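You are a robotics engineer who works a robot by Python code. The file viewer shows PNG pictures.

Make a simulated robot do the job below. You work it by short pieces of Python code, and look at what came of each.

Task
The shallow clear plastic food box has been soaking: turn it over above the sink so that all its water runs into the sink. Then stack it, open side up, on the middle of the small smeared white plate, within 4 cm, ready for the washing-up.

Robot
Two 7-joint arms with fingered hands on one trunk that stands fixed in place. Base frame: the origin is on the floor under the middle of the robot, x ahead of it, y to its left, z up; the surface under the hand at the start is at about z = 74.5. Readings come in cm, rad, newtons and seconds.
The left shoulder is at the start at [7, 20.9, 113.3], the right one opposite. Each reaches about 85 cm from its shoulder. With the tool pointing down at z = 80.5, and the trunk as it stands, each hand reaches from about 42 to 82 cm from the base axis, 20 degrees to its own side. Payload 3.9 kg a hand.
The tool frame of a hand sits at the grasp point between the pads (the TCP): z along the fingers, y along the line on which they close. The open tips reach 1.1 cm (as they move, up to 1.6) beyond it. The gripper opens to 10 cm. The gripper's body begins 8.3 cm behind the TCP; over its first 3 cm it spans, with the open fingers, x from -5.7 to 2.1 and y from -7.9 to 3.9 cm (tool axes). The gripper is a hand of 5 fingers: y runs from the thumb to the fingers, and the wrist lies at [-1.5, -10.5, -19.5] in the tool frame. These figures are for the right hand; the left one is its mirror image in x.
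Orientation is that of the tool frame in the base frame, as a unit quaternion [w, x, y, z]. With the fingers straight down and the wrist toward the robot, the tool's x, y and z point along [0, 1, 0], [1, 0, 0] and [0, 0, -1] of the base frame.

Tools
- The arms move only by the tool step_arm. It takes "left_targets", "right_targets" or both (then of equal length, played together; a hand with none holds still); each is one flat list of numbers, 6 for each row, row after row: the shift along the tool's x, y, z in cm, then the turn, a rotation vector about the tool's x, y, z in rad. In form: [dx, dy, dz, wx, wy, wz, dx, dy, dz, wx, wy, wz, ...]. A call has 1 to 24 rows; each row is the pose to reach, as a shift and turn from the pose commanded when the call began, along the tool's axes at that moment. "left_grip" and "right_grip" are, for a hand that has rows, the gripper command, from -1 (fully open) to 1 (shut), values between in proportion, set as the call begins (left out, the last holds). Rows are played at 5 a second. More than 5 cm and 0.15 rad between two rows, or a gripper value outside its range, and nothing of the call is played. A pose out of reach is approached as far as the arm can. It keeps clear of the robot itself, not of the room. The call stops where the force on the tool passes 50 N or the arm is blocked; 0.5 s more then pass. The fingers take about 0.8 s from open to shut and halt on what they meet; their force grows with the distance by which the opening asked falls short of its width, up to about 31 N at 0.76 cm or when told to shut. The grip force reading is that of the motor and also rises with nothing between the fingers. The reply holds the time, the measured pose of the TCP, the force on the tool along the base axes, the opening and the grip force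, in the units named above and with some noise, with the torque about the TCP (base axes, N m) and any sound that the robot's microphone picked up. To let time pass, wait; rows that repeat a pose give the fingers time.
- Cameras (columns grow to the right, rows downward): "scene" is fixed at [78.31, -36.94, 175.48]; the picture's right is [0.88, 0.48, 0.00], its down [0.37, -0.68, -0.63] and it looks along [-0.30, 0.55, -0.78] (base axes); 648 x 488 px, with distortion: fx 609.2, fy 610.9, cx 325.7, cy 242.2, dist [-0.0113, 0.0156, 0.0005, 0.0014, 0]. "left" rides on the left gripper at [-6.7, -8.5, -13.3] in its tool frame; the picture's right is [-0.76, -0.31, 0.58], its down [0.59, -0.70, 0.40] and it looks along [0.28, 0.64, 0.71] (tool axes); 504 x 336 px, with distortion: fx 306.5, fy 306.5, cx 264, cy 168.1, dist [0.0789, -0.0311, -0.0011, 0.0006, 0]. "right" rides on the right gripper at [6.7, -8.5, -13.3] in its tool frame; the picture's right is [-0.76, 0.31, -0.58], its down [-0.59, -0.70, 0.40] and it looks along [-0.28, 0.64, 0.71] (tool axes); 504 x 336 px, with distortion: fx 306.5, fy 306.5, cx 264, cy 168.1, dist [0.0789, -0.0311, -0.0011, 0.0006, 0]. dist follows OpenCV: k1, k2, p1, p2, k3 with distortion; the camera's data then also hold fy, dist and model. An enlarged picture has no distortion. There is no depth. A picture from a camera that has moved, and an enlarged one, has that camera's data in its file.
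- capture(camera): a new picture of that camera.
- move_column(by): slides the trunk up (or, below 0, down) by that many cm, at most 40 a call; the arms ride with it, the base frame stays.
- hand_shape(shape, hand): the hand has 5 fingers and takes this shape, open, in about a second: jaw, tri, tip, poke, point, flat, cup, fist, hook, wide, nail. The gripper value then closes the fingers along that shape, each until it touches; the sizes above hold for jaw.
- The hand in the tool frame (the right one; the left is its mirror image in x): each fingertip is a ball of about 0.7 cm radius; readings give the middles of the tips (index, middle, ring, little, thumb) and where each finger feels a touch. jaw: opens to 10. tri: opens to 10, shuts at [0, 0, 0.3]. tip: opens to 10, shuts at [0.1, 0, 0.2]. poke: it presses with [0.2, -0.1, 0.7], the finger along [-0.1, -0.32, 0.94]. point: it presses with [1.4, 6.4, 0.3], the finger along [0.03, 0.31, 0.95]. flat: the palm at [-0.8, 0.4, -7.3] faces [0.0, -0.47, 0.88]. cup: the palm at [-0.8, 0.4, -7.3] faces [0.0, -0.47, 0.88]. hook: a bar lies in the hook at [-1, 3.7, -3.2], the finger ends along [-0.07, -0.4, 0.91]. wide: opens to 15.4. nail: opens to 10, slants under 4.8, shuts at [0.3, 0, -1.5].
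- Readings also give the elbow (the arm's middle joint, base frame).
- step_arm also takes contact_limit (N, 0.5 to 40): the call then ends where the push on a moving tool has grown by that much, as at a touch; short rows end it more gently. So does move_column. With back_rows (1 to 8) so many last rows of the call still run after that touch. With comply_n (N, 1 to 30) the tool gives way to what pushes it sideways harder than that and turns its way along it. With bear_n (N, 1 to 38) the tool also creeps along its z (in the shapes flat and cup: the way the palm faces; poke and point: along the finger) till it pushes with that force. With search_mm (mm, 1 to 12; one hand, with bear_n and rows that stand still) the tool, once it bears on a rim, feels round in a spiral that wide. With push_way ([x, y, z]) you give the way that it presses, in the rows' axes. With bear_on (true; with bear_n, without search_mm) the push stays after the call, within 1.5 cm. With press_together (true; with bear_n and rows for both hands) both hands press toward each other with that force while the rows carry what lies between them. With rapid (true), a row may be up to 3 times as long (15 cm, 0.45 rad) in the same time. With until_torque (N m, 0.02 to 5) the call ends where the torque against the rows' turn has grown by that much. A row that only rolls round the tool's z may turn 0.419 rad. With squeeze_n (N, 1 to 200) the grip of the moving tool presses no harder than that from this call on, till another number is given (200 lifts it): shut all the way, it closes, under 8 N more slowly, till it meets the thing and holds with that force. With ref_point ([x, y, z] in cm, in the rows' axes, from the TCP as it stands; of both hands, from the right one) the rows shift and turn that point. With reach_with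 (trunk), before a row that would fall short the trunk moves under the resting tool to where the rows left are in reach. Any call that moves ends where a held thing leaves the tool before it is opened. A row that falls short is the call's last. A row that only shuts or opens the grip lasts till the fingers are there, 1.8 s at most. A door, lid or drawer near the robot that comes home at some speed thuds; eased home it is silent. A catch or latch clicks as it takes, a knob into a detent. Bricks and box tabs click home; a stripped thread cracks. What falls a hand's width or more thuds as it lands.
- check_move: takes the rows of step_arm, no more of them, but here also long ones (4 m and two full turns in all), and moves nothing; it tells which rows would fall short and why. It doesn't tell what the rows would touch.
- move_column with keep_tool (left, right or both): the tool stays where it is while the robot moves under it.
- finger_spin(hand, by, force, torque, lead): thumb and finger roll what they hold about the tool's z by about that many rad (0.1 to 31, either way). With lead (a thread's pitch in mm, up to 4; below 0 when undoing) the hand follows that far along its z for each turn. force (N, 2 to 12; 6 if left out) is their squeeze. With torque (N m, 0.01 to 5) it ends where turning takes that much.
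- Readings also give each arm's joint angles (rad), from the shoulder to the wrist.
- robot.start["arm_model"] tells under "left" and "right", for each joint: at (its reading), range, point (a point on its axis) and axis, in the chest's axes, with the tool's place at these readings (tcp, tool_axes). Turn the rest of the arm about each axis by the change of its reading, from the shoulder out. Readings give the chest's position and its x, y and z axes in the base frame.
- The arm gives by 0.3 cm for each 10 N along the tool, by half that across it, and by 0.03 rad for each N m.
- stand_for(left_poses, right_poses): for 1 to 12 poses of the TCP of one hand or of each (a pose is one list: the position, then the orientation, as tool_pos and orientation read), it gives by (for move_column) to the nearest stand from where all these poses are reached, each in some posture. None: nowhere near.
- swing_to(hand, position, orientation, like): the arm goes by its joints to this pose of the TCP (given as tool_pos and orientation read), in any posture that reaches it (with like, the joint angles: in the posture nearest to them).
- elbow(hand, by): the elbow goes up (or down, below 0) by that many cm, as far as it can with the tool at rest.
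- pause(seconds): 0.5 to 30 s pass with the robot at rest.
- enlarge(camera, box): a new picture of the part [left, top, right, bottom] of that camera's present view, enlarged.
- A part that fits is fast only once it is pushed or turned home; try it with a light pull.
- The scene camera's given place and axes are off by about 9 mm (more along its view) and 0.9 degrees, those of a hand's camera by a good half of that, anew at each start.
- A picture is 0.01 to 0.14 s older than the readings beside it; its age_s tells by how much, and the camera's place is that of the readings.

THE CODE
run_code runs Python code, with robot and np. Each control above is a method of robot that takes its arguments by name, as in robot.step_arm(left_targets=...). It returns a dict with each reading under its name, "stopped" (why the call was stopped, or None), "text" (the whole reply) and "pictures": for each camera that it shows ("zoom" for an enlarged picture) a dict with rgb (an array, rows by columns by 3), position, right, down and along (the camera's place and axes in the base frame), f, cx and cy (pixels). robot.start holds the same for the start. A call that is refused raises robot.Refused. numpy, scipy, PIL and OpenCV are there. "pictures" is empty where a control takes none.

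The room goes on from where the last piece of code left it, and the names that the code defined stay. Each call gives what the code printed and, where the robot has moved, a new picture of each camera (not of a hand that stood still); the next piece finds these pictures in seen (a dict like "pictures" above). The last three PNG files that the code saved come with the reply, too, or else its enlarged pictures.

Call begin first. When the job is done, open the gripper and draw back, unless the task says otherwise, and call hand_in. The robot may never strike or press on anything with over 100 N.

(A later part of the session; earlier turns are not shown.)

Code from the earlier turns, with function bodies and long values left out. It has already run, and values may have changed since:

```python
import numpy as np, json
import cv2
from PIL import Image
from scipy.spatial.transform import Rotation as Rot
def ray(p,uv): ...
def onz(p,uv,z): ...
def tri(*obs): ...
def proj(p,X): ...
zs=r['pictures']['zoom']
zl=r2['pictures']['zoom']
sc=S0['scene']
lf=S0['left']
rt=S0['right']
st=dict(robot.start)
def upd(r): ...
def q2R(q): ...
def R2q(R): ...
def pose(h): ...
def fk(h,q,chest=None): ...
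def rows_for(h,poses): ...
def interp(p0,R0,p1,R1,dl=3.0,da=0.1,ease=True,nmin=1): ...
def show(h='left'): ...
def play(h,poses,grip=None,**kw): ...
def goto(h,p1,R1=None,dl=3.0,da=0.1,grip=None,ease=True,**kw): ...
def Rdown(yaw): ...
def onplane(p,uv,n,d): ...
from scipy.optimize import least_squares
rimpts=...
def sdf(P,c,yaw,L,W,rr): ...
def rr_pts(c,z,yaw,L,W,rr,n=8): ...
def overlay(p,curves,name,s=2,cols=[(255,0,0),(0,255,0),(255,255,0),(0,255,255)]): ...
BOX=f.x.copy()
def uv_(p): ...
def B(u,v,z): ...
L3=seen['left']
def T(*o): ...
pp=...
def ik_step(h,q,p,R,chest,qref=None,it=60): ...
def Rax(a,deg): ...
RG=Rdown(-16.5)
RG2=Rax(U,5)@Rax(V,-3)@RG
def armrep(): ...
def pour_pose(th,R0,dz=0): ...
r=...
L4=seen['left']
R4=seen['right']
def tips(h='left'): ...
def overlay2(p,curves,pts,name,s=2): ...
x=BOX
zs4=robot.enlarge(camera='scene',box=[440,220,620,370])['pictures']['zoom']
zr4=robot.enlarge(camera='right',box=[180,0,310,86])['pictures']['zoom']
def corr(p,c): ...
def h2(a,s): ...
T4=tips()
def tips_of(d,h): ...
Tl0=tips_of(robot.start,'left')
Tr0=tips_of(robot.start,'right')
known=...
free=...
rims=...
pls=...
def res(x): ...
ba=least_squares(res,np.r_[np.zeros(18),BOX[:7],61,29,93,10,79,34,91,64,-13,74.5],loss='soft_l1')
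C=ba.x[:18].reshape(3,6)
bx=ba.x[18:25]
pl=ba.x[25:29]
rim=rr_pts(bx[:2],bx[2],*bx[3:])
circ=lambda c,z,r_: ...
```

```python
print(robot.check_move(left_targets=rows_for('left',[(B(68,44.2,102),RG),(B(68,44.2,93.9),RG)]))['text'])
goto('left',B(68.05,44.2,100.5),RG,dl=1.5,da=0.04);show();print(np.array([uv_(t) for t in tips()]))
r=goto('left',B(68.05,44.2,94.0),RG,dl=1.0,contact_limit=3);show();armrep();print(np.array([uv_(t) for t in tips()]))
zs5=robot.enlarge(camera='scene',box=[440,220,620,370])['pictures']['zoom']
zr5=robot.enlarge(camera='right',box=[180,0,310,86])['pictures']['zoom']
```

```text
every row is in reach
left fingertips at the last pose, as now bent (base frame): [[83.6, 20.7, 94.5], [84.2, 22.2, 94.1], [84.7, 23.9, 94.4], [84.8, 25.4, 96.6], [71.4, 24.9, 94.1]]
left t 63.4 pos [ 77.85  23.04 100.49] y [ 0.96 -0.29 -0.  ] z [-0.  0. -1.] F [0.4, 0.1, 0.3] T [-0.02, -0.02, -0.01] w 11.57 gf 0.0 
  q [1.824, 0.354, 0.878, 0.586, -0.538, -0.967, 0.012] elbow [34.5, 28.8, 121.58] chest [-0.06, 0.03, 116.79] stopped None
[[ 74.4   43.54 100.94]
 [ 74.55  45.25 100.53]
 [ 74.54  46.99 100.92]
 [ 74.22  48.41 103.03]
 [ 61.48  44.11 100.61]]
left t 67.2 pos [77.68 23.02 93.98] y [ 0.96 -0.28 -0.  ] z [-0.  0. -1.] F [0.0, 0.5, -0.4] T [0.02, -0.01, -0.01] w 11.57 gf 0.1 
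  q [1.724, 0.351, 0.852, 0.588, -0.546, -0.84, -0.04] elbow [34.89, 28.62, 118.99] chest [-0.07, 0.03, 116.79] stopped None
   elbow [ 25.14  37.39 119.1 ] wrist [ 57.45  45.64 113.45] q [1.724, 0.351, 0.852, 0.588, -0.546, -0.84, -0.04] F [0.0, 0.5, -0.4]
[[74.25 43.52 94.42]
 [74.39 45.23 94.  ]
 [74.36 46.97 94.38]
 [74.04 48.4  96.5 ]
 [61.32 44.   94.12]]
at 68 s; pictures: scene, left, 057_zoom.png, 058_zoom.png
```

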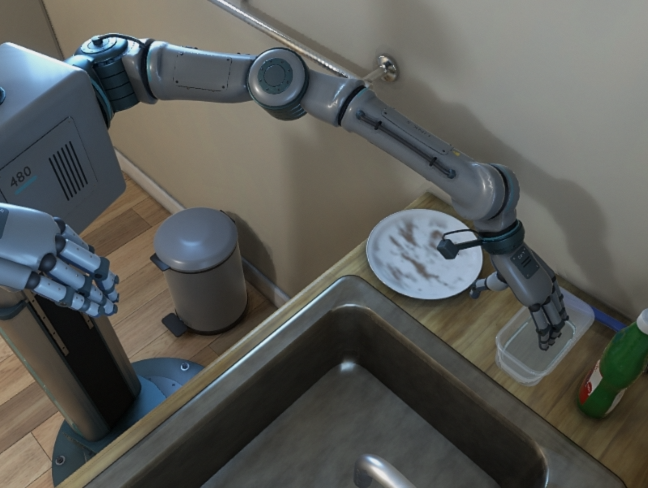

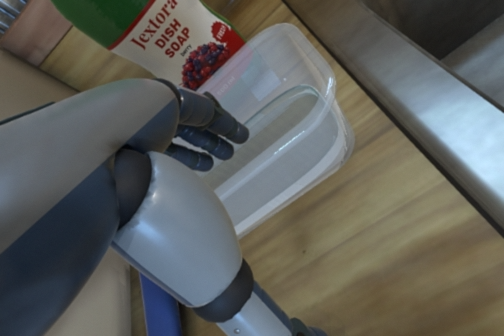

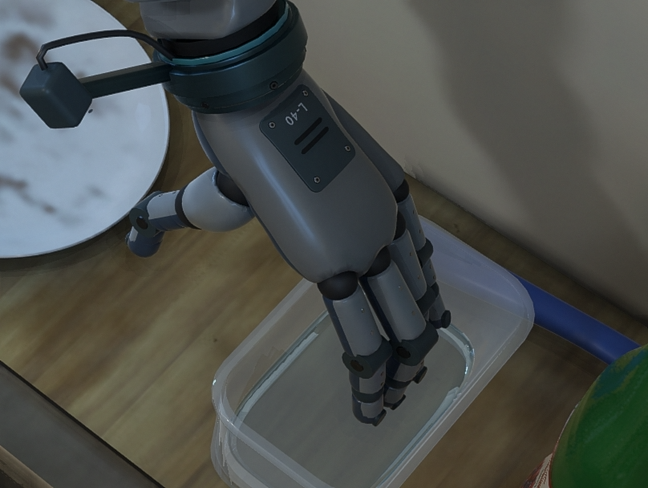

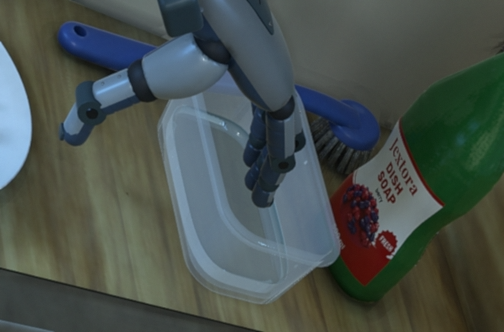

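```python
print(r['text'])
upd(robot.pause(seconds=1));show()
L5=robot.capture(camera='left')['pictures']['left']
zs6=robot.enlarge(camera='scene',box=[470,270,630,400])['pictures']['zoom']
def fitbox(obs,x0,z=None):
    def res(x):
        o=[]
        for i,p,pts in obs:
            pc=corr(p,C[i]);P=np.array([onz(pc,uv,x[3]) for uv in pts]);o+=list(sdf(P,x[:2],x[2],*bx[4:])/0.1)
        if z is not None:o.append((x[3]-z)/0.1)
        return o
    f=least_squares(res,x0,loss='soft_l1');return f.x,np.std(f.fun)
nb,e=fitbox([(0,zs5,[(213,385),(222,362),(260,322),(300,282),(430,220),(480,251),(522,283),(535,310),(525,337),(480,398),(430,462)]),
 (1,L5,[(225,62),(255,37),(283,23),(302,32),(322,58),(335,80)]),
 (2,zr5,[(285,70),(305,120),(325,185),(339,245),(332,263)])],[84,22,-0.29,96.85],96.85)
print(nb,uv_([nb[0],nb[1],nb[3]]),np.degrees(nb[2]),e)
rim=rr_pts(nb[:2],nb[3],nb[2],*bx[4:])
overlay2(corr(L5,C[1]),[rim],tips(),'a.png');overlay2(corr(zs6,C[0]),[rim],tips(),'b.png',s=1.5);overlay2(corr(zr5,C[2]),[rim],tips(),'c.png')
```

```text
t: 67.2
left_tool_pos: [77.68, 23.02, 93.98]
left_orientation: [-0.002, 0.8, 0.6, -0.001]
left_contact_force: [0.0, 0.5, -0.4]
left_torque: [0.02, -0.01, -0.01]
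left_grip_width: 11.57
left_grip_force: 0.1
left_shape: wide
left_fingertips: [[-0.64, 6.3, -0.47], [1.07, 6.45, -0.05], [2.81, 6.43, -0.43], [4.24, 6.1, -2.54], [-0.11, -6.62, -0.11]]
left_joint angles: [1.724, 0.351, 0.852, 0.588, -0.546, -0.84, -0.04]
left_elbow: [34.89, 28.62, 118.99]
right_tool_pos: [37.92, -18.98, 126.86]
right_orientation: [-0.001, 0.457, 0.889, -0.003]
right_contact_force: [0.5, 0.0, 0.2]
right_torque: [0.0, -0.04, -0.02]
right_grip_width: 10.0
right_grip_force: 0.1
right_shape: jaw
right_fingertips: [[0.67, 5.55, 0.08], [-1.08, 5.62, 0.44], [-2.8, 5.78, 0.02], [-4.2, 5.23, -2.15], [-0.03, -5.79, 0.32]]
right_joint angles: [2.615, 1.271, 1.415, 2.04, -0.456, -1.859, 0.881]
right_elbow: [13.44, -47.59, 126.56]
left joints allow a turn about the tool's z of: [0.175, -1.047]
trunk travel left (down, up): [-81.1, 2.9]
chest position: [-0.07, 0.03, 116.79]
chest axes: [[1.0, 0.0, 0.0001], [0.0, 1.0, 0.0], [-0.0001, 0.0, 1.0]]
left t 68.6 pos [77.69 22.99 93.97] y [ 0.96 -0.28 -0.  ] z [-0.  0. -1.] F [-0.8, -0.6, -0.1] T [0.02, 0.0, 0.0] w 11.57 gf 0.1 
  q [1.724, 0.349, 0.853, 0.588, -0.546, -0.841, -0.04] elbow [34.88, 28.65, 119.08] chest [-0.06, 0.03, 116.79] stopped None
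[82.81 22.15 -0.29 96.86] [73.11 44.76 96.86] -16.4653944069808 1.585660126013726
at 69 s; pictures: scene, a.png, b.png, c.png
```

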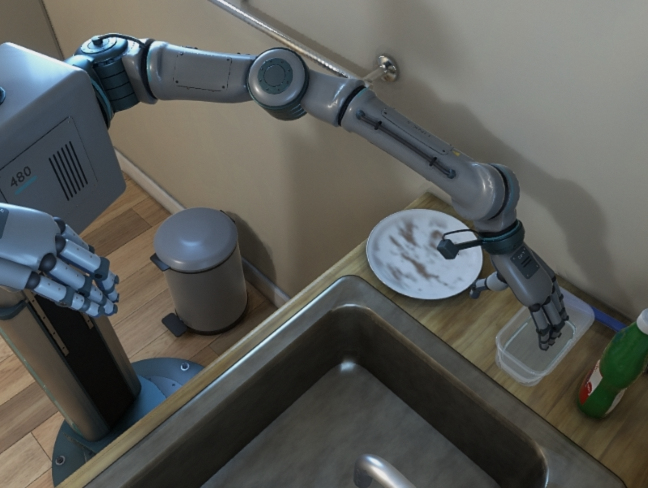

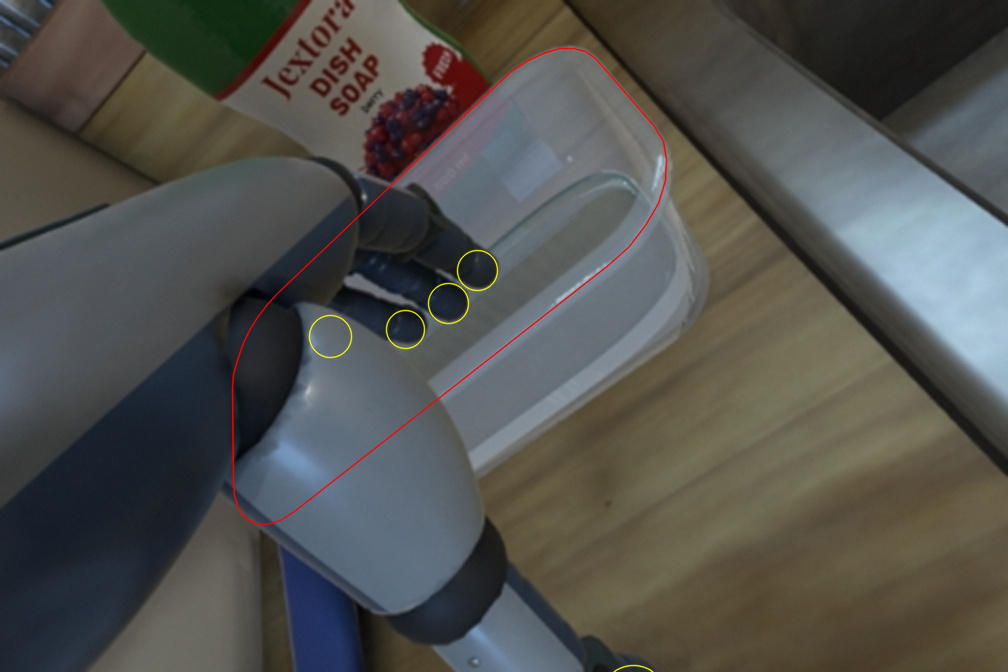

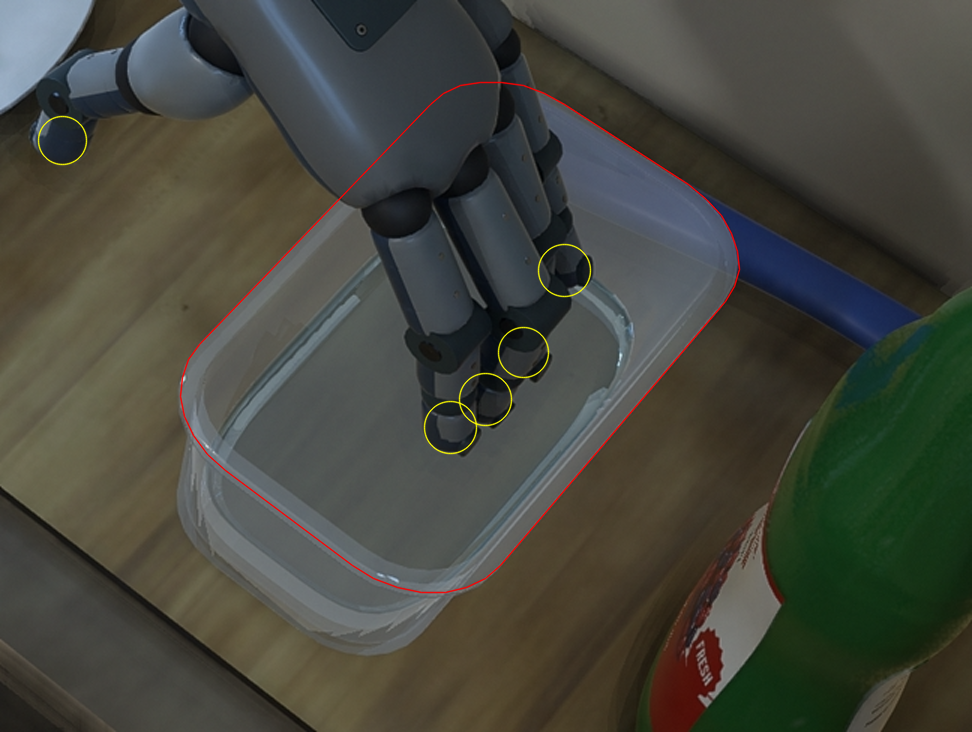

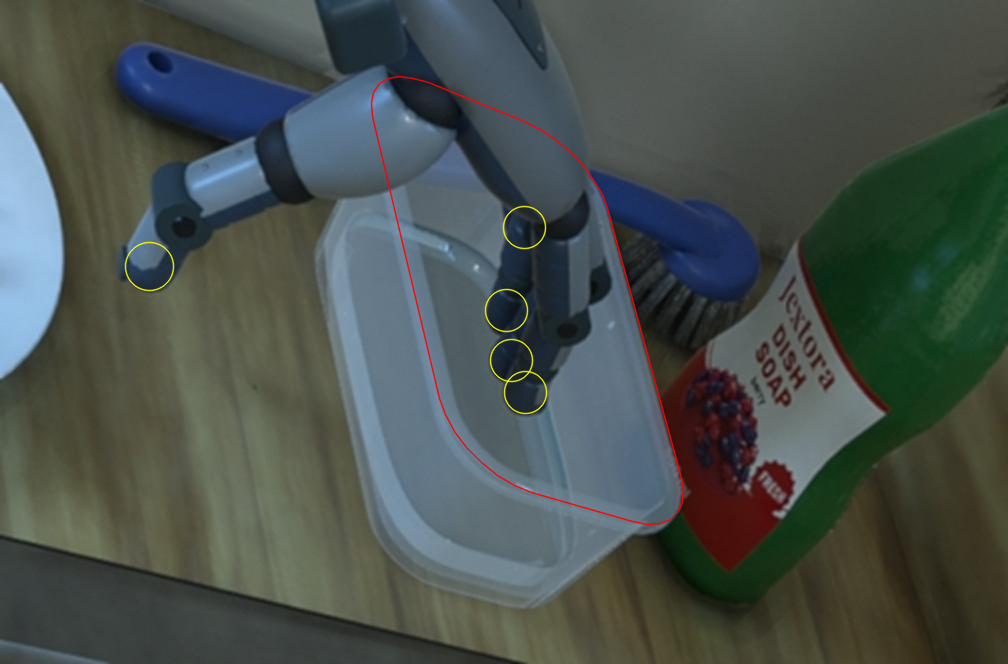

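```python
goto('left',B(68.2,43.9,94.6),RG,dl=1.0,contact_limit=3)
for gv in (0.2,0.55):
    r=upd(robot.step_arm(left_targets=[0]*12,left_grip=gv,squeeze_n=4));print(r['left_grip_width'],[l for l in r['text'].split('\n') if 'touch' in l or 'sound' in l])
show();print(np.array([uv_(t) for t in tips()]))
zr6=robot.enlarge(camera='right',box=[180,0,310,86])['pictures']['zoom']
```

```text
6.16 []
3.46 []
left t 72.9 pos [77.9  22.77 94.71] y [ 0.96 -0.28  0.  ] z [ 0.   -0.01 -1.  ] F [-0.1, 0.4, -0.2] T [0.0, 0.0, 0.0] w 3.46 gf 0.1 
  q [1.731, 0.346, 0.857, 0.583, -0.539, -0.848, -0.037] elbow [34.88, 28.46, 119.37] chest [-0.06, 0.03, 116.79] stopped None
[[70.65 43.42 94.38]
 [70.7  45.08 94.32]
 [70.73 46.6  94.7 ]
 [70.82 48.28 95.76]
 [65.64 43.97 94.38]]
at 73 s; pictures: scene, left, 067_zoom.png
```

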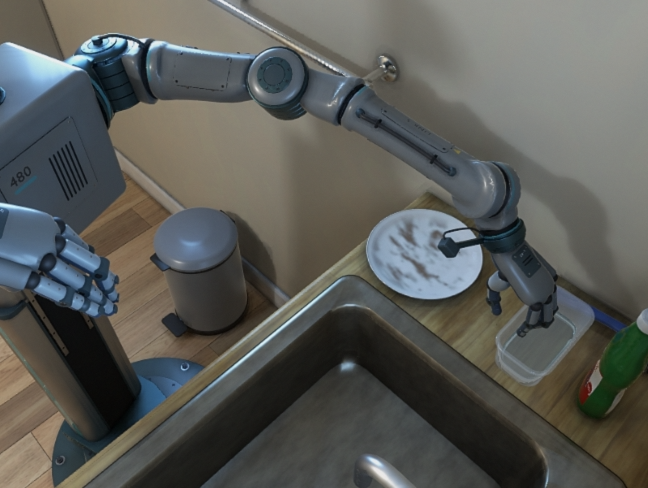

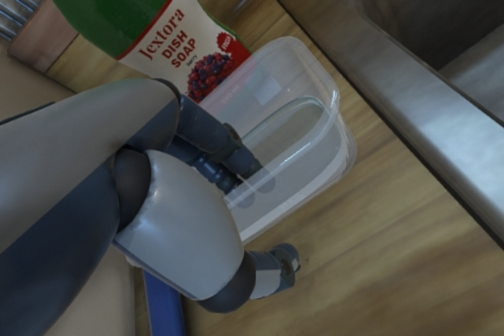

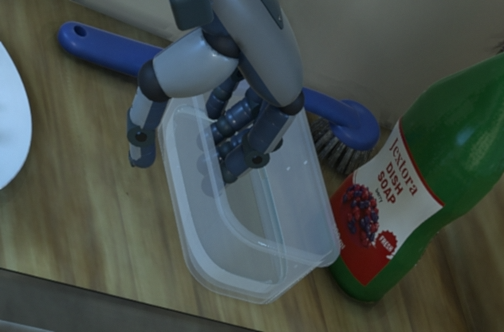

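```python
r=goto('left',B(63.0,43.9,94.6),RG,dl=0.4,contact_limit=5);show();print([l for l in r['text'].split('\n') if 'touch' in l or 'sound' in l]);print(np.array([uv_(t) for t in tips()]))
zr6=robot.enlarge(camera='right',box=[180,0,310,86])['pictures']['zoom']
zs6=robot.enlarge(camera='scene',box=[440,230,620,390])['pictures']['zoom']
```

```text
left t 77.2 pos [72.85 24.07 94.67] y [ 0.96 -0.29  0.  ] z [ 0. -0. -1.] F [-0.2, 0.0, -0.9] T [0.0, -0.02, 0.0] w 3.5 gf 0.0 
  q [1.946, 0.565, 0.731, 1.075, -0.754, -0.66, 0.119] elbow [31.14, 34.34, 124.24] chest [0.07, -0.07, 116.98] stopped None
['left_touch: [-, [1.07, 1.69, 0.41], -, -, -]']
[[65.43 43.23 94.34]
 [65.51 44.83 94.28]
 [65.54 46.4  94.67]
 [65.64 48.07 95.74]
 [60.42 43.8  94.34]]
at 77 s; pictures: scene, left, 070_zoom.png, 071_zoom.png
```

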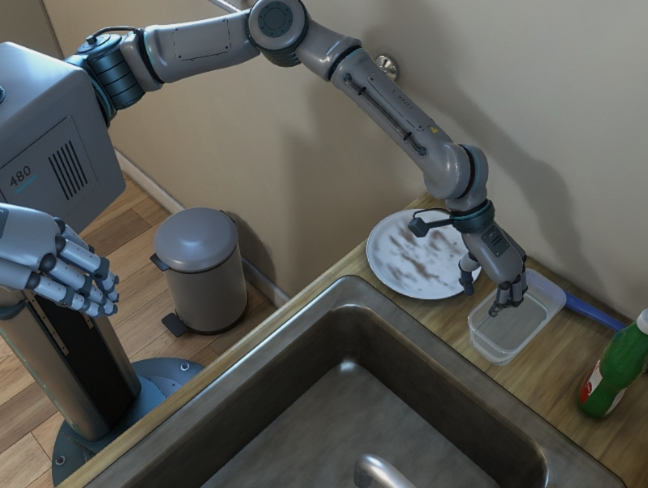

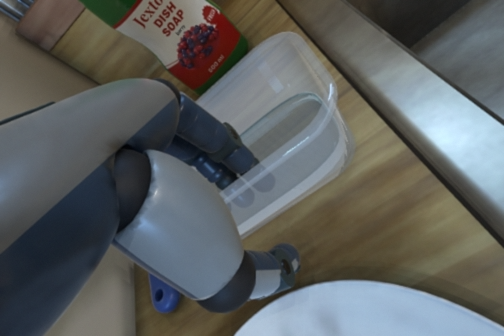

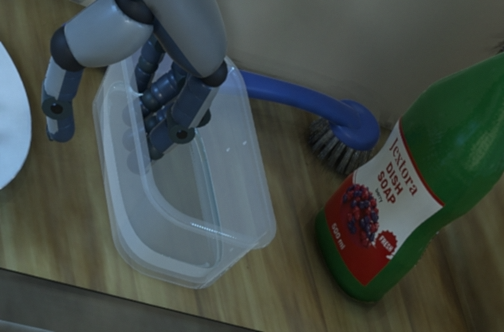

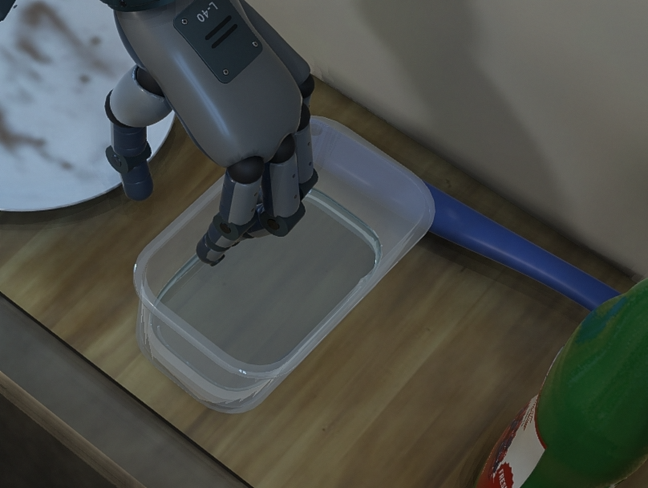

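```python
goto('left',B(64.2,43.9,94.8),RG,dl=0.6,contact_limit=4)
goto('left',B(64.5,43.9,101),RG,dl=1.2,contact_limit=4)
goto('left',B(68.2,44.0,100.5),RG,dl=1.5,grip=-0.5);show()
L7=robot.capture(camera='left')['pictures']['left']
zr7=robot.enlarge(camera='right',box=[180,0,310,86])['pictures']['zoom']
zs7=robot.enlarge(camera='scene',box=[440,230,620,390])['pictures']['zoom']
nb,e=fitbox([(0,zs6,[(134,272),(143,250),(180,214),(330,118),(380,152),(420,183),(435,208),(428,232),(380,286),(330,340)]),
 (2,zr6,[(228,57),(243,85),(260,155),(276,228),(268,246)])],[78,23,-0.29,96.85],96.85)
print(nb,uv_([nb[0],nb[1],nb[3]]),np.degrees(nb[2]),e)
rim=rr_pts(nb[:2],nb[3],nb[2],*bx[4:])
overlay2(corr(L7,C[1]),[rim],tips(),'a.png');overlay2(corr(zs7,C[0]),[rim],tips(),'b.png',s=1.5);overlay2(corr(zr7,C[2]),[rim],tips(),'c.png')
```

```text
left t 83.0 pos [ 77.68  22.69 100.34] y [ 0.96 -0.29  0.  ] z [ 0.  0. -1.] F [0.6, -0.1, -0.9] T [-0.02, 0.05, 0.02] w 11.53 gf 0.1 
  q [1.833, 0.361, 0.86, 0.614, -0.538, -0.939, 0.017] elbow [34.38, 29.22, 122.47] chest [0.07, -0.07, 116.98] stopped None
[78.14 23.38 -0.32 96.76] [68.28 44.61 96.76] -18.05664448323736 1.0982484092827458
at 83 s; pictures: scene, left, a.png, b.png, c.png
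```

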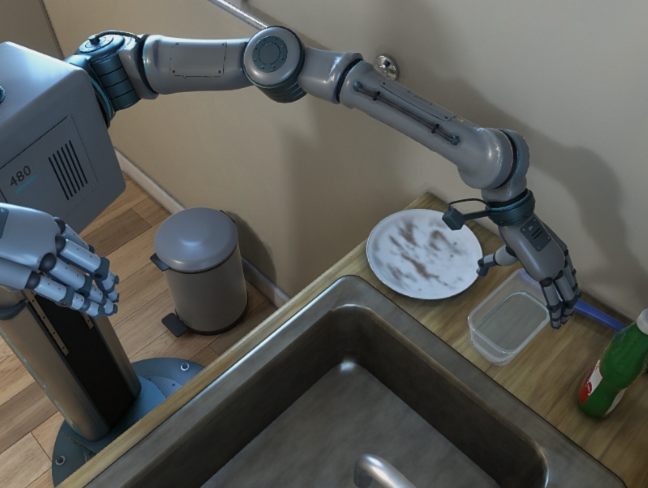

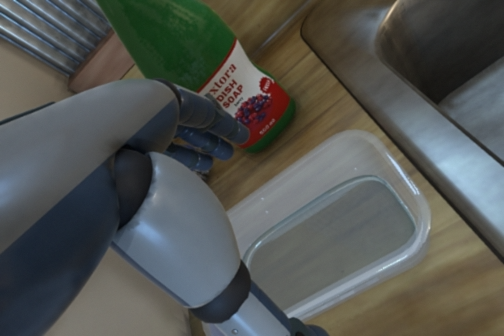

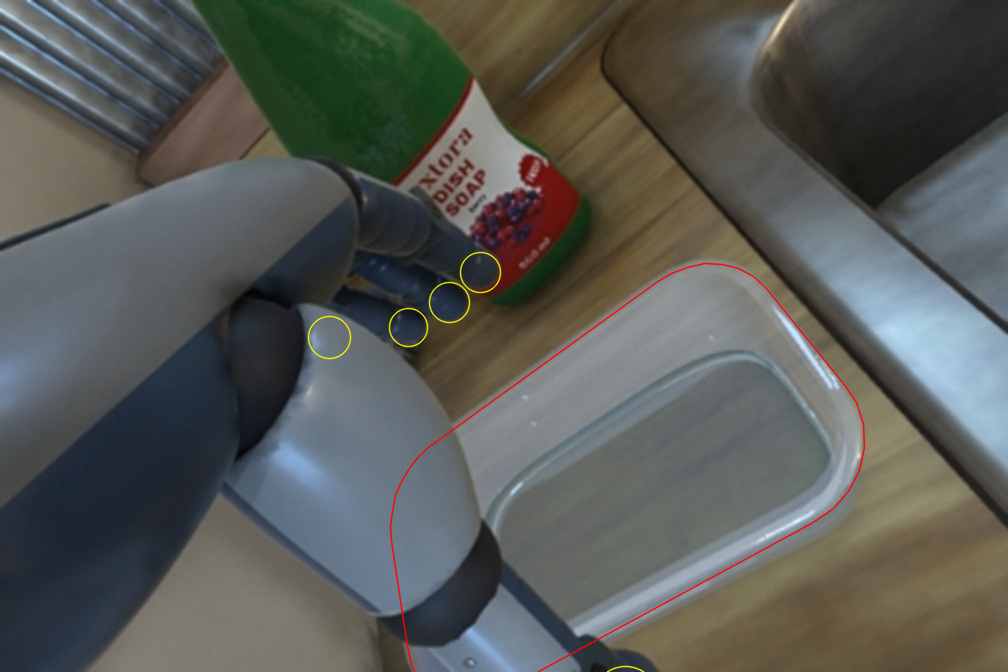

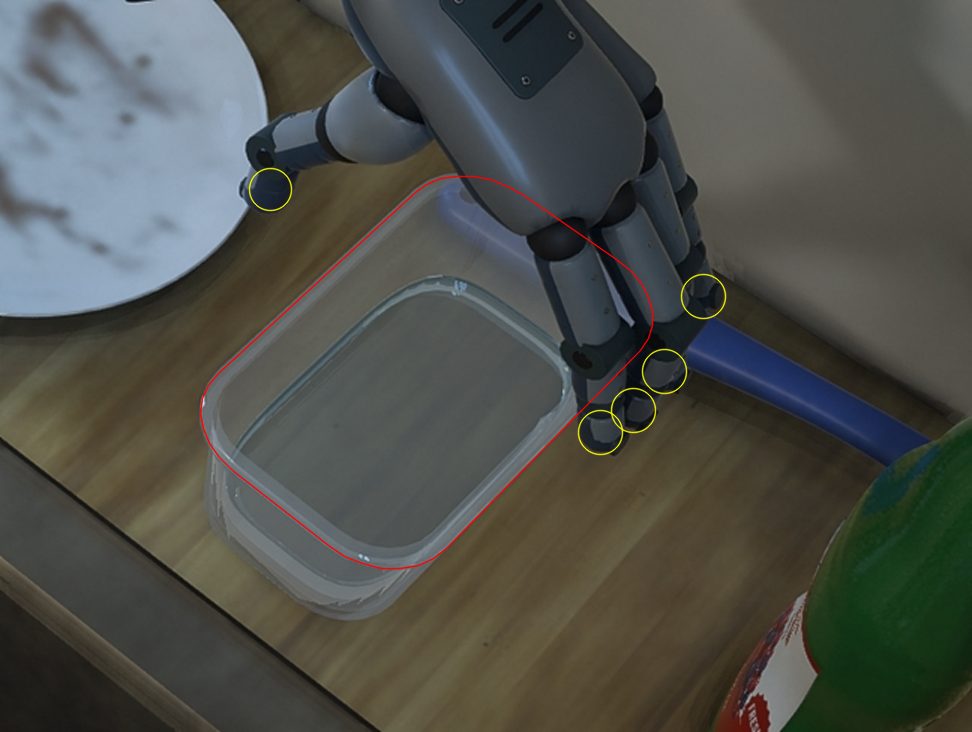

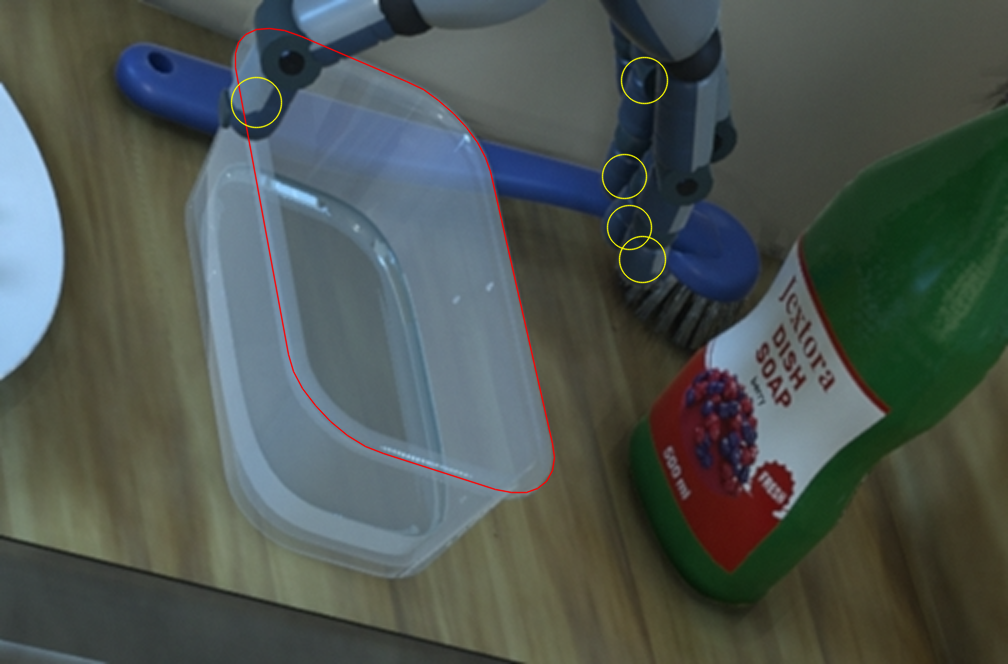

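```python
r=upd(robot.step_arm(left_targets=[0]*18,left_grip=-0.1));show();print(st['left_fingertips'])
za=robot.enlarge(camera='right',box=[195,0,275,54])['pictures']['zoom']
zb=robot.enlarge(camera='scene',box=[470,225,600,335])['pictures']['zoom']
p,R=pose('left')
def grid(pic,name,s):
    im=cv2.resize(pic['rgb'],None,fx=s,fy=s,interpolation=cv2.INTER_CUBIC).copy()
    im=np.clip(im.astype(float)*1.5,0,255).astype(np.uint8)
    for y in range(-7,8):
        uv=(proj(pic,[p+R@[0,y,-7],p+R@[0,y,1]])+.5)*s-.5
        cv2.line(im,tuple(np.round(uv[0]).astype(int).tolist()),tuple(np.round(uv[1]).astype(int).tolist()),(255,0,0) if abs(y)==4 else (0,200,0),1)
    for z in range(-7,2):
        uv=(proj(pic,[p+R@[0,-7,z],p+R@[0,7,z]])+.5)*s-.5
        cv2.line(im,tuple(np.round(uv[0]).astype(int).tolist()),tuple(np.round(uv[1]).astype(int).tolist()),(255,0,0) if z==0 else (0,200,0),1)
    Image.fromarray(im).save(name)
grid(corr(za,C[2]),'a.png',2);grid(corr(zb,C[0]),'b.png',1.5)
```

```text
left t 85.4 pos [ 77.65  22.69 100.35] y [ 0.96 -0.29  0.  ] z [ 0.  0. -1.] F [0.9, -0.1, 0.5] T [0.01, 0.03, 0.02] w 8.56 gf 0.1 
  q [1.834, 0.363, 0.859, 0.62, -0.539, -0.937, 0.017] elbow [34.29, 29.05, 122.32] chest [0.07, -0.07, 116.98] stopped None
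[[-0.6, 4.88, 0.23], [1.1, 4.89, 0.42], [2.59, 4.87, -0.01], [4.31, 4.91, -1.79], [-0.04, -4.97, 0.26]]
at 85 s; pictures: scene, left, a.png, b.png
```

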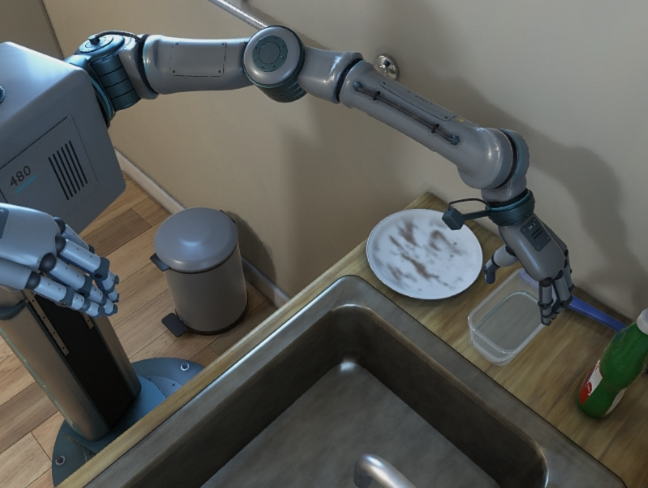

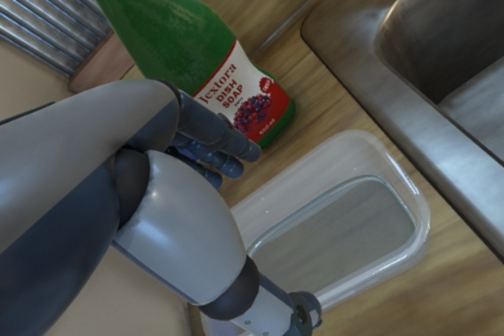

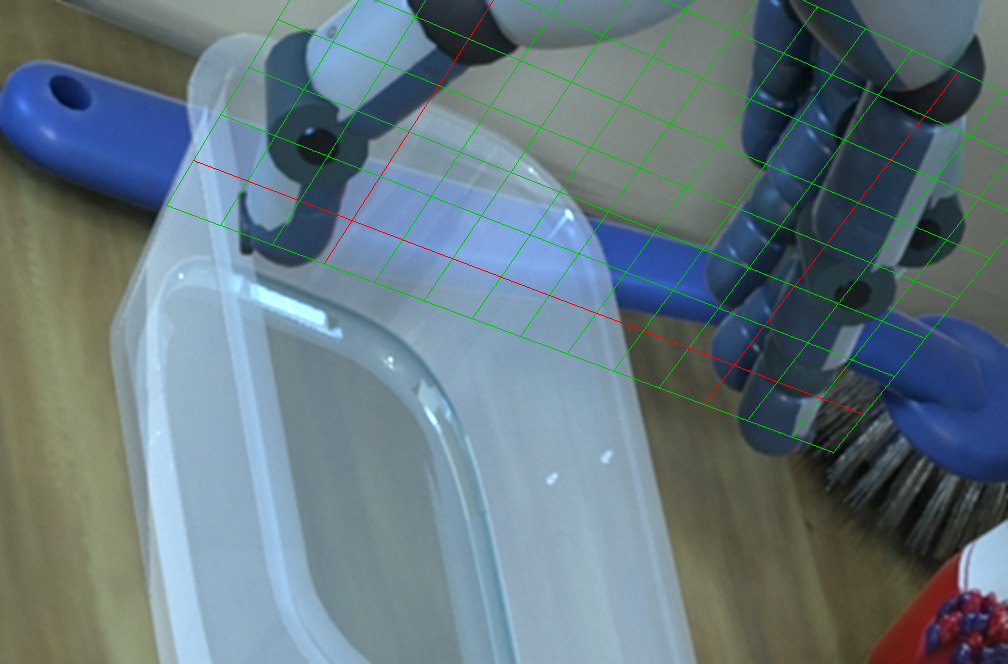

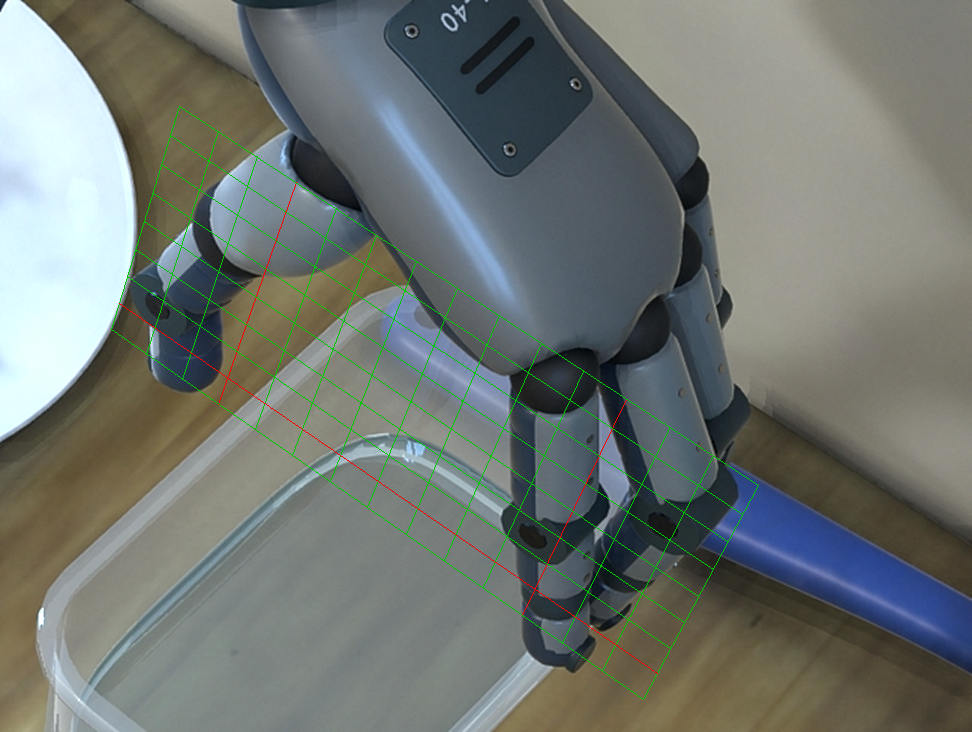

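```python
RG=Rdown(-18)
upd(robot.step_arm(left_targets=[0]*18,left_grip=-0.5))
goto('left',B(68.3,43.8,99.5),RG,dl=1.0)
r=goto('left',B(68.3,43.8,94.3),RG,dl=1.0,contact_limit=3);show();print([l for l in r['text'].split('\n') if 'touch' in l or 'sound' in l]);print(np.array([uv_(t) for t in tips()]))
zr8=robot.enlarge(camera='right',box=[180,0,310,86])['pictures']['zoom']
zs8=robot.enlarge(camera='scene',box=[440,230,620,390])['pictures']['zoom']
```

```text
left t 90.4 pos [78.1 22.6 94.4] y [ 0.95 -0.31  0.  ] z [ 0.  0. -1.] F [-0.2, 0.1, -0.4] T [-0.01, -0.01, 0.02] w 11.48 gf 0.1 
  q [1.698, 0.326, 0.885, 0.522, -0.506, -0.878, -0.106] elbow [35.34, 28.0, 118.9] chest [0.07, -0.07, 116.98] stopped None
[]
[[74.85 43.09 94.88]
 [75.   44.7  94.46]
 [75.07 46.31 94.78]
 [74.74 47.91 97.01]
 [61.89 44.04 94.51]]
at 90 s; pictures: scene, left, 087_zoom.png, 088_zoom.png
```

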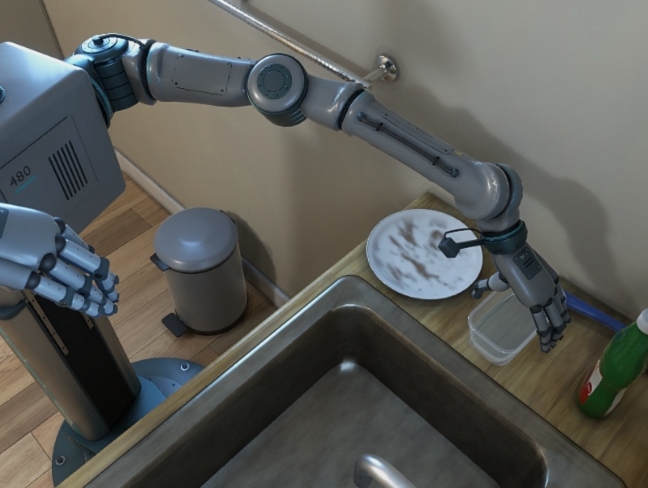

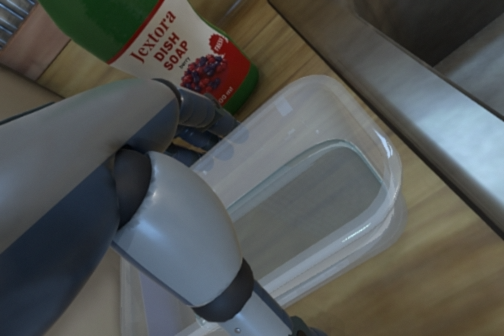

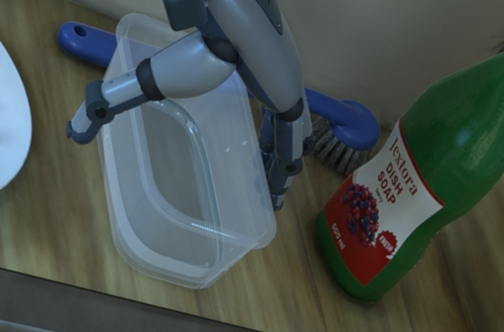

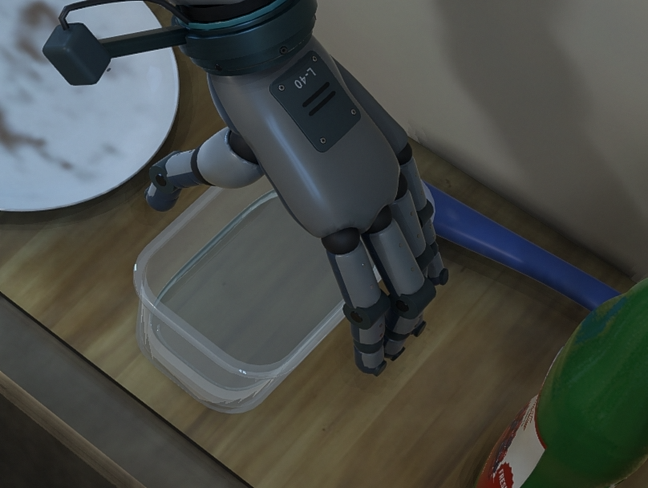

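```python
def touch(r): return [l for l in r['text'].split('\n') if 'touch' in l or 'sound' in l or 'heard' in l]
r=upd(robot.step_arm(left_targets=[0]*12,left_grip=-0.25,squeeze_n=5));print(r['left_grip_width'],touch(r))
r=upd(robot.step_arm(left_targets=[0]*6,left_grip=1,squeeze_n=5));show();print(touch(r),r['left_fingertips'])
r=upd(robot.step_arm(left_targets=[0]*18,left_grip=1,squeeze_n=10));show();print(touch(r),r['left_fingertips'])
zr8=robot.enlarge(camera='right',box=[180,0,310,86])['pictures']['zoom']
zs8=robot.enlarge(camera='scene',box=[440,230,620,390])['pictures']['zoom']
```

```text
10.29 ['left_touch: [[-0.77, 4.01, -2.56], -, -, -, [0.03, -5.12, -2.42]]']
left t 92.4 pos [78.01 22.68 94.58] y [ 0.95 -0.31  0.  ] z [ 0. -0. -1.] F [2.0, 0.2, 1.4] T [-0.01, -0.02, 0.05] w 10.29 gf 5.1 
  q [1.698, 0.326, 0.885, 0.518, -0.506, -0.88, -0.105] elbow [35.34, 28.0, 118.9] chest [0.06, -0.08, 116.98] stopped None
['left_touch: [[-0.79, 4.0, -2.47], -, -, -, [0.08, -5.09, -2.42]]'] [[-0.58, 5.5, -0.06], [1.1, 5.6, 0.45], [2.69, 5.1, 0.08], [4.2, 4.96, -1.88], [0.01, -5.64, 0.11]]
left t 93.3 pos [78.04 22.64 94.55] y [ 0.95 -0.31  0.  ] z [ 0. -0. -1.] F [0.2, 0.2, 2.7] T [-0.03, -0.02, 0.02] w 9.45 gf 9.7 
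  q [1.7, 0.325, 0.885, 0.518, -0.504, -0.881, -0.105] elbow [35.34, 28.0, 118.9] chest [0.04, -0.09, 116.98] stopped None
['left_touch: [[-0.77, 4.19, -2.37], -, -, [4.47, 4.06, -2.35], [-0.08, -4.98, -2.36]]'] [[-0.58, 5.5, -0.06], [1.11, 5.16, 0.49], [2.79, 4.94, 0.01], [4.2, 4.96, -1.88], [0.03, -5.53, 0.28]]
at 93 s; pictures: scene, left, 093_zoom.png, 094_zoom.png
```

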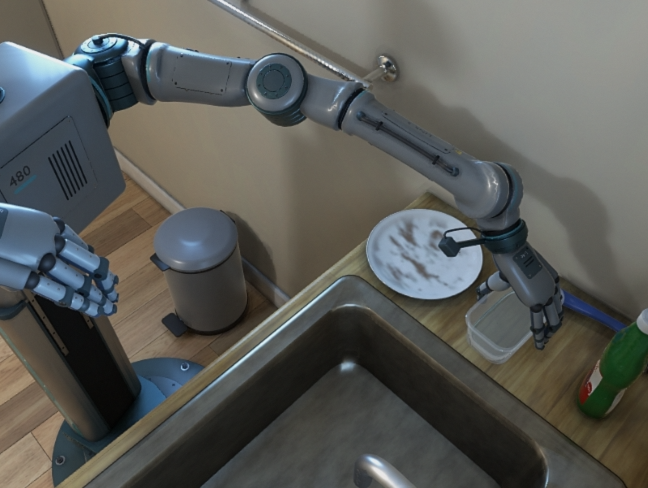

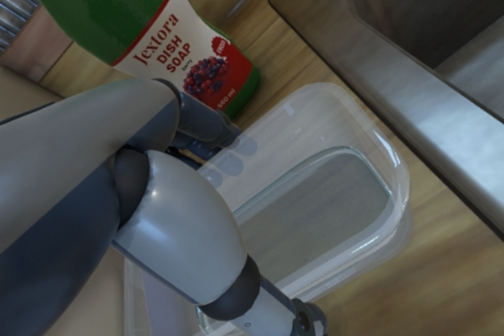

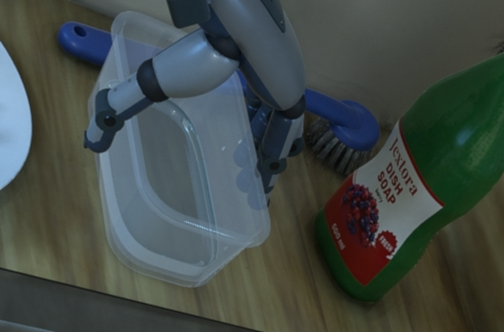

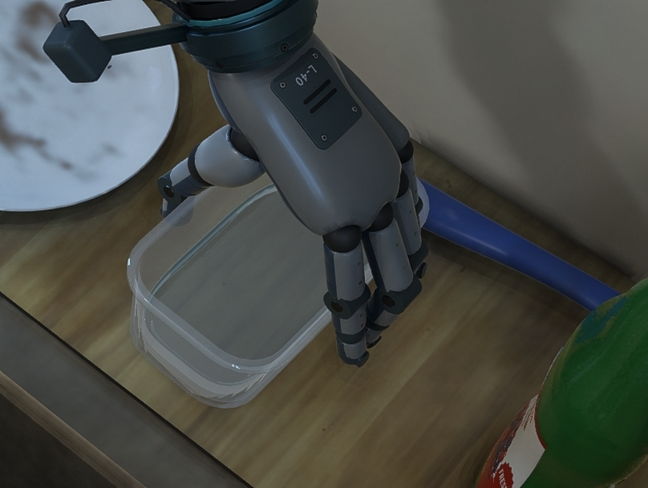

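```python
r=upd(robot.step_arm(left_targets=[0]*18,left_grip=1,squeeze_n=14));show();print(touch(r),r['left_fingertips'])
p,R=pose('left')
r=goto('left',p+[0,0,1.5],R,dl=0.5);show();print(touch(r),r['left_fingertips'])
r=upd(robot.pause(seconds=2));show();print(touch(r),r['left_fingertips'])
zr9=robot.enlarge(camera='right',box=[180,0,310,86])['pictures']['zoom']
zs9=robot.enlarge(camera='scene',box=[440,230,620,390])['pictures']['zoom']
```

```text
left t 93.9 pos [77.99 22.67 94.52] y [ 0.95 -0.31 -0.  ] z [-0.  0. -1.] F [-0.6, 1.3, 2.5] T [0.05, 0.11, 0.04] w 9.29 gf 14.0 
  q [1.698, 0.325, 0.885, 0.517, -0.506, -0.883, -0.103] elbow [34.94, 27.84, 118.63] chest [0.02, -0.07, 116.98] stopped None
['left_touch: [[-0.84, 4.08, -2.54], -, -, [4.39, 4.08, -2.55], [-0.15, -4.92, -2.51]]'] [[-0.61, 5.18, 0.09], [1.15, 4.95, 0.46], [2.79, 4.94, 0.01], [4.2, 4.96, -1.88], [0.02, -5.32, 0.28]]
left t 95.4 pos [78.06 22.59 96.  ] y [ 0.95 -0.31  0.  ] z [ 0.  0. -1.] F [0.8, 0.8, -1.4] T [-0.02, 0.01, 0.01] w 9.24 gf 14.2 
  q [1.726, 0.328, 0.88, 0.527, -0.499, -0.904, -0.089] elbow [34.96, 28.0, 119.85] chest [0.09, -0.06, 116.98] stopped None
['left_touch: [[-0.82, 4.13, -2.42], -, -, -, [-0.1, -4.9, -2.41]]'] [[-0.55, 5.33, -0.02], [1.15, 4.95, 0.46], [2.79, 4.94, 0.01], [4.25, 5.38, -1.99], [0.12, -5.33, 0.31]]
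left t 97.4 pos [78.07 22.58 95.98] y [ 0.95 -0.31  0.  ] z [ 0. -0. -1.] F [1.5, -0.5, -2.5] T [0.0, 0.0, -0.01] w 9.24 gf 13.8 
  q [1.726, 0.328, 0.88, 0.527, -0.499, -0.904, -0.089] elbow [34.96, 28.0, 119.85] chest [0.1, -0.06, 116.98] stopped None
['left_touch: [[-0.81, 4.09, -2.4], -, -, -, [-0.11, -4.87, -2.38]]'] [[-0.55, 5.33, -0.02], [1.15, 4.95, 0.46], [2.79, 4.94, 0.01], [4.32, 5.5, -2.18], [0.05, -5.33, 0.24]]
at 97 s; pictures: scene, left, 099_zoom.png, 100_zoom.png
```

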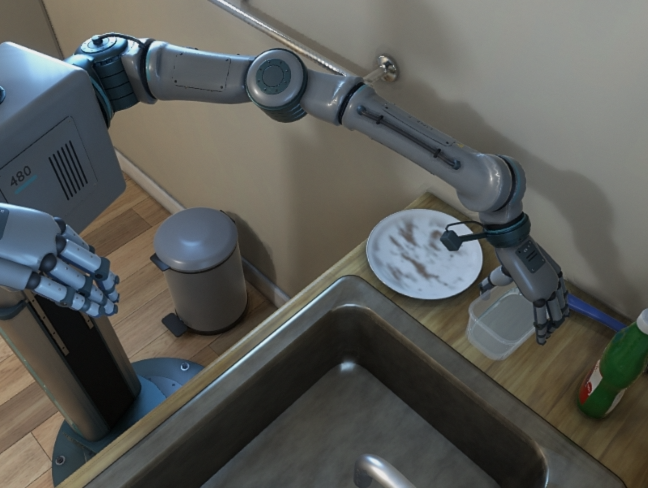

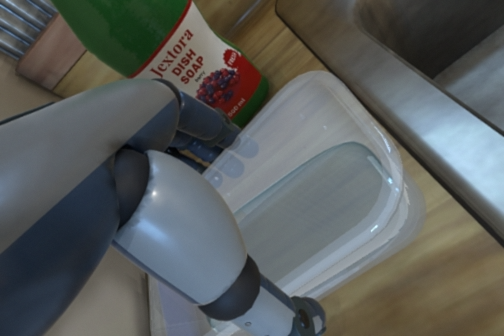

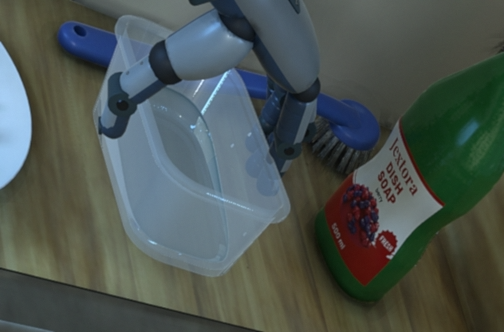

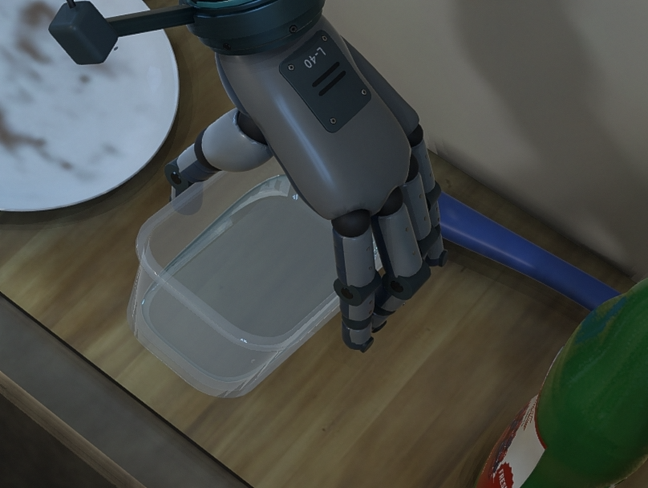

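```python
p,R=pose('left')
r=goto('left',[p[0],p[1],94.55],R,dl=0.4,contact_limit=5);show();print(touch(r))
r=upd(robot.step_arm(left_targets=[0]*18,left_grip=-0.3));show()
r=upd(robot.step_arm(left_targets=[0]*12,left_grip=-0.5));show();print(touch(r))
r=goto('left',B(68.0,43.9,99.5),RG,dl=1.0,contact_limit=4);show()
L7=robot.capture(camera='left')['pictures']['left']
zr7=robot.enlarge(camera='right',box=[180,0,310,86])['pictures']['zoom']
zs7=robot.enlarge(camera='scene',box=[440,230,620,390])['pictures']['zoom']
overlay2(corr(L7,C[1]),[rim],tips(),'a.png');overlay2(corr(zs7,C[0]),[rim],tips(),'b.png',s=1.5);overlay2(corr(zr7,C[2]),[rim],tips(),'c.png')
```

```text
left t 98.8 pos [78.08 22.75 94.67] y [ 0.95 -0.31  0.  ] z [ 0. -0. -1.] F [0.1, -0.2, 0.3] T [0.05, 0.06, 0.01] w 9.24 gf 14.3 
  q [1.7, 0.323, 0.88, 0.513, -0.497, -0.883, -0.108] elbow [35.25, 28.04, 118.58] chest [0.06, -0.08, 116.98] stopped None
['left_touch: [[-0.84, 4.1, -2.43], -, -, -, [0.0, -4.88, -2.36]]']
left t 100.3 pos [78.09 22.73 94.65] y [ 0.95 -0.31  0.  ] z [ 0. -0. -1.] F [0.1, -0.2, 3.1] T [0.0, -0.02, 0.0] w 10.17 gf 0.1 
  q [1.7, 0.323, 0.88, 0.513, -0.496, -0.883, -0.11] elbow [34.96, 27.83, 118.79] chest [0.06, -0.07, 116.98] stopped None
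left t 101.4 pos [78.18 22.68 94.55] y [ 0.95 -0.32 -0.  ] z [-0.    0.01 -1.  ] F [0.5, -0.3, -1.1] T [0.02, -0.03, 0.01] w 11.5 gf 0.0 
  q [1.696, 0.318, 0.876, 0.506, -0.497, -0.887, -0.106] elbow [34.93, 27.68, 118.8] chest [0.07, -0.08, 116.98] stopped None
[]
left t 104.0 pos [77.52 22.75 99.47] y [ 0.95 -0.31  0.  ] z [ 0. -0. -1.] F [0.2, 0.4, 1.3] T [0.02, -0.03, 0.01] w 11.56 gf 0.1 
  q [1.803, 0.384, 0.922, 0.63, -0.593, -0.932, 0.002] elbow [34.47, 29.55, 121.82] chest [0.1, -0.16, 117.16] stopped None
at 104 s; pictures: scene, left, a.png, b.png, c.png
```

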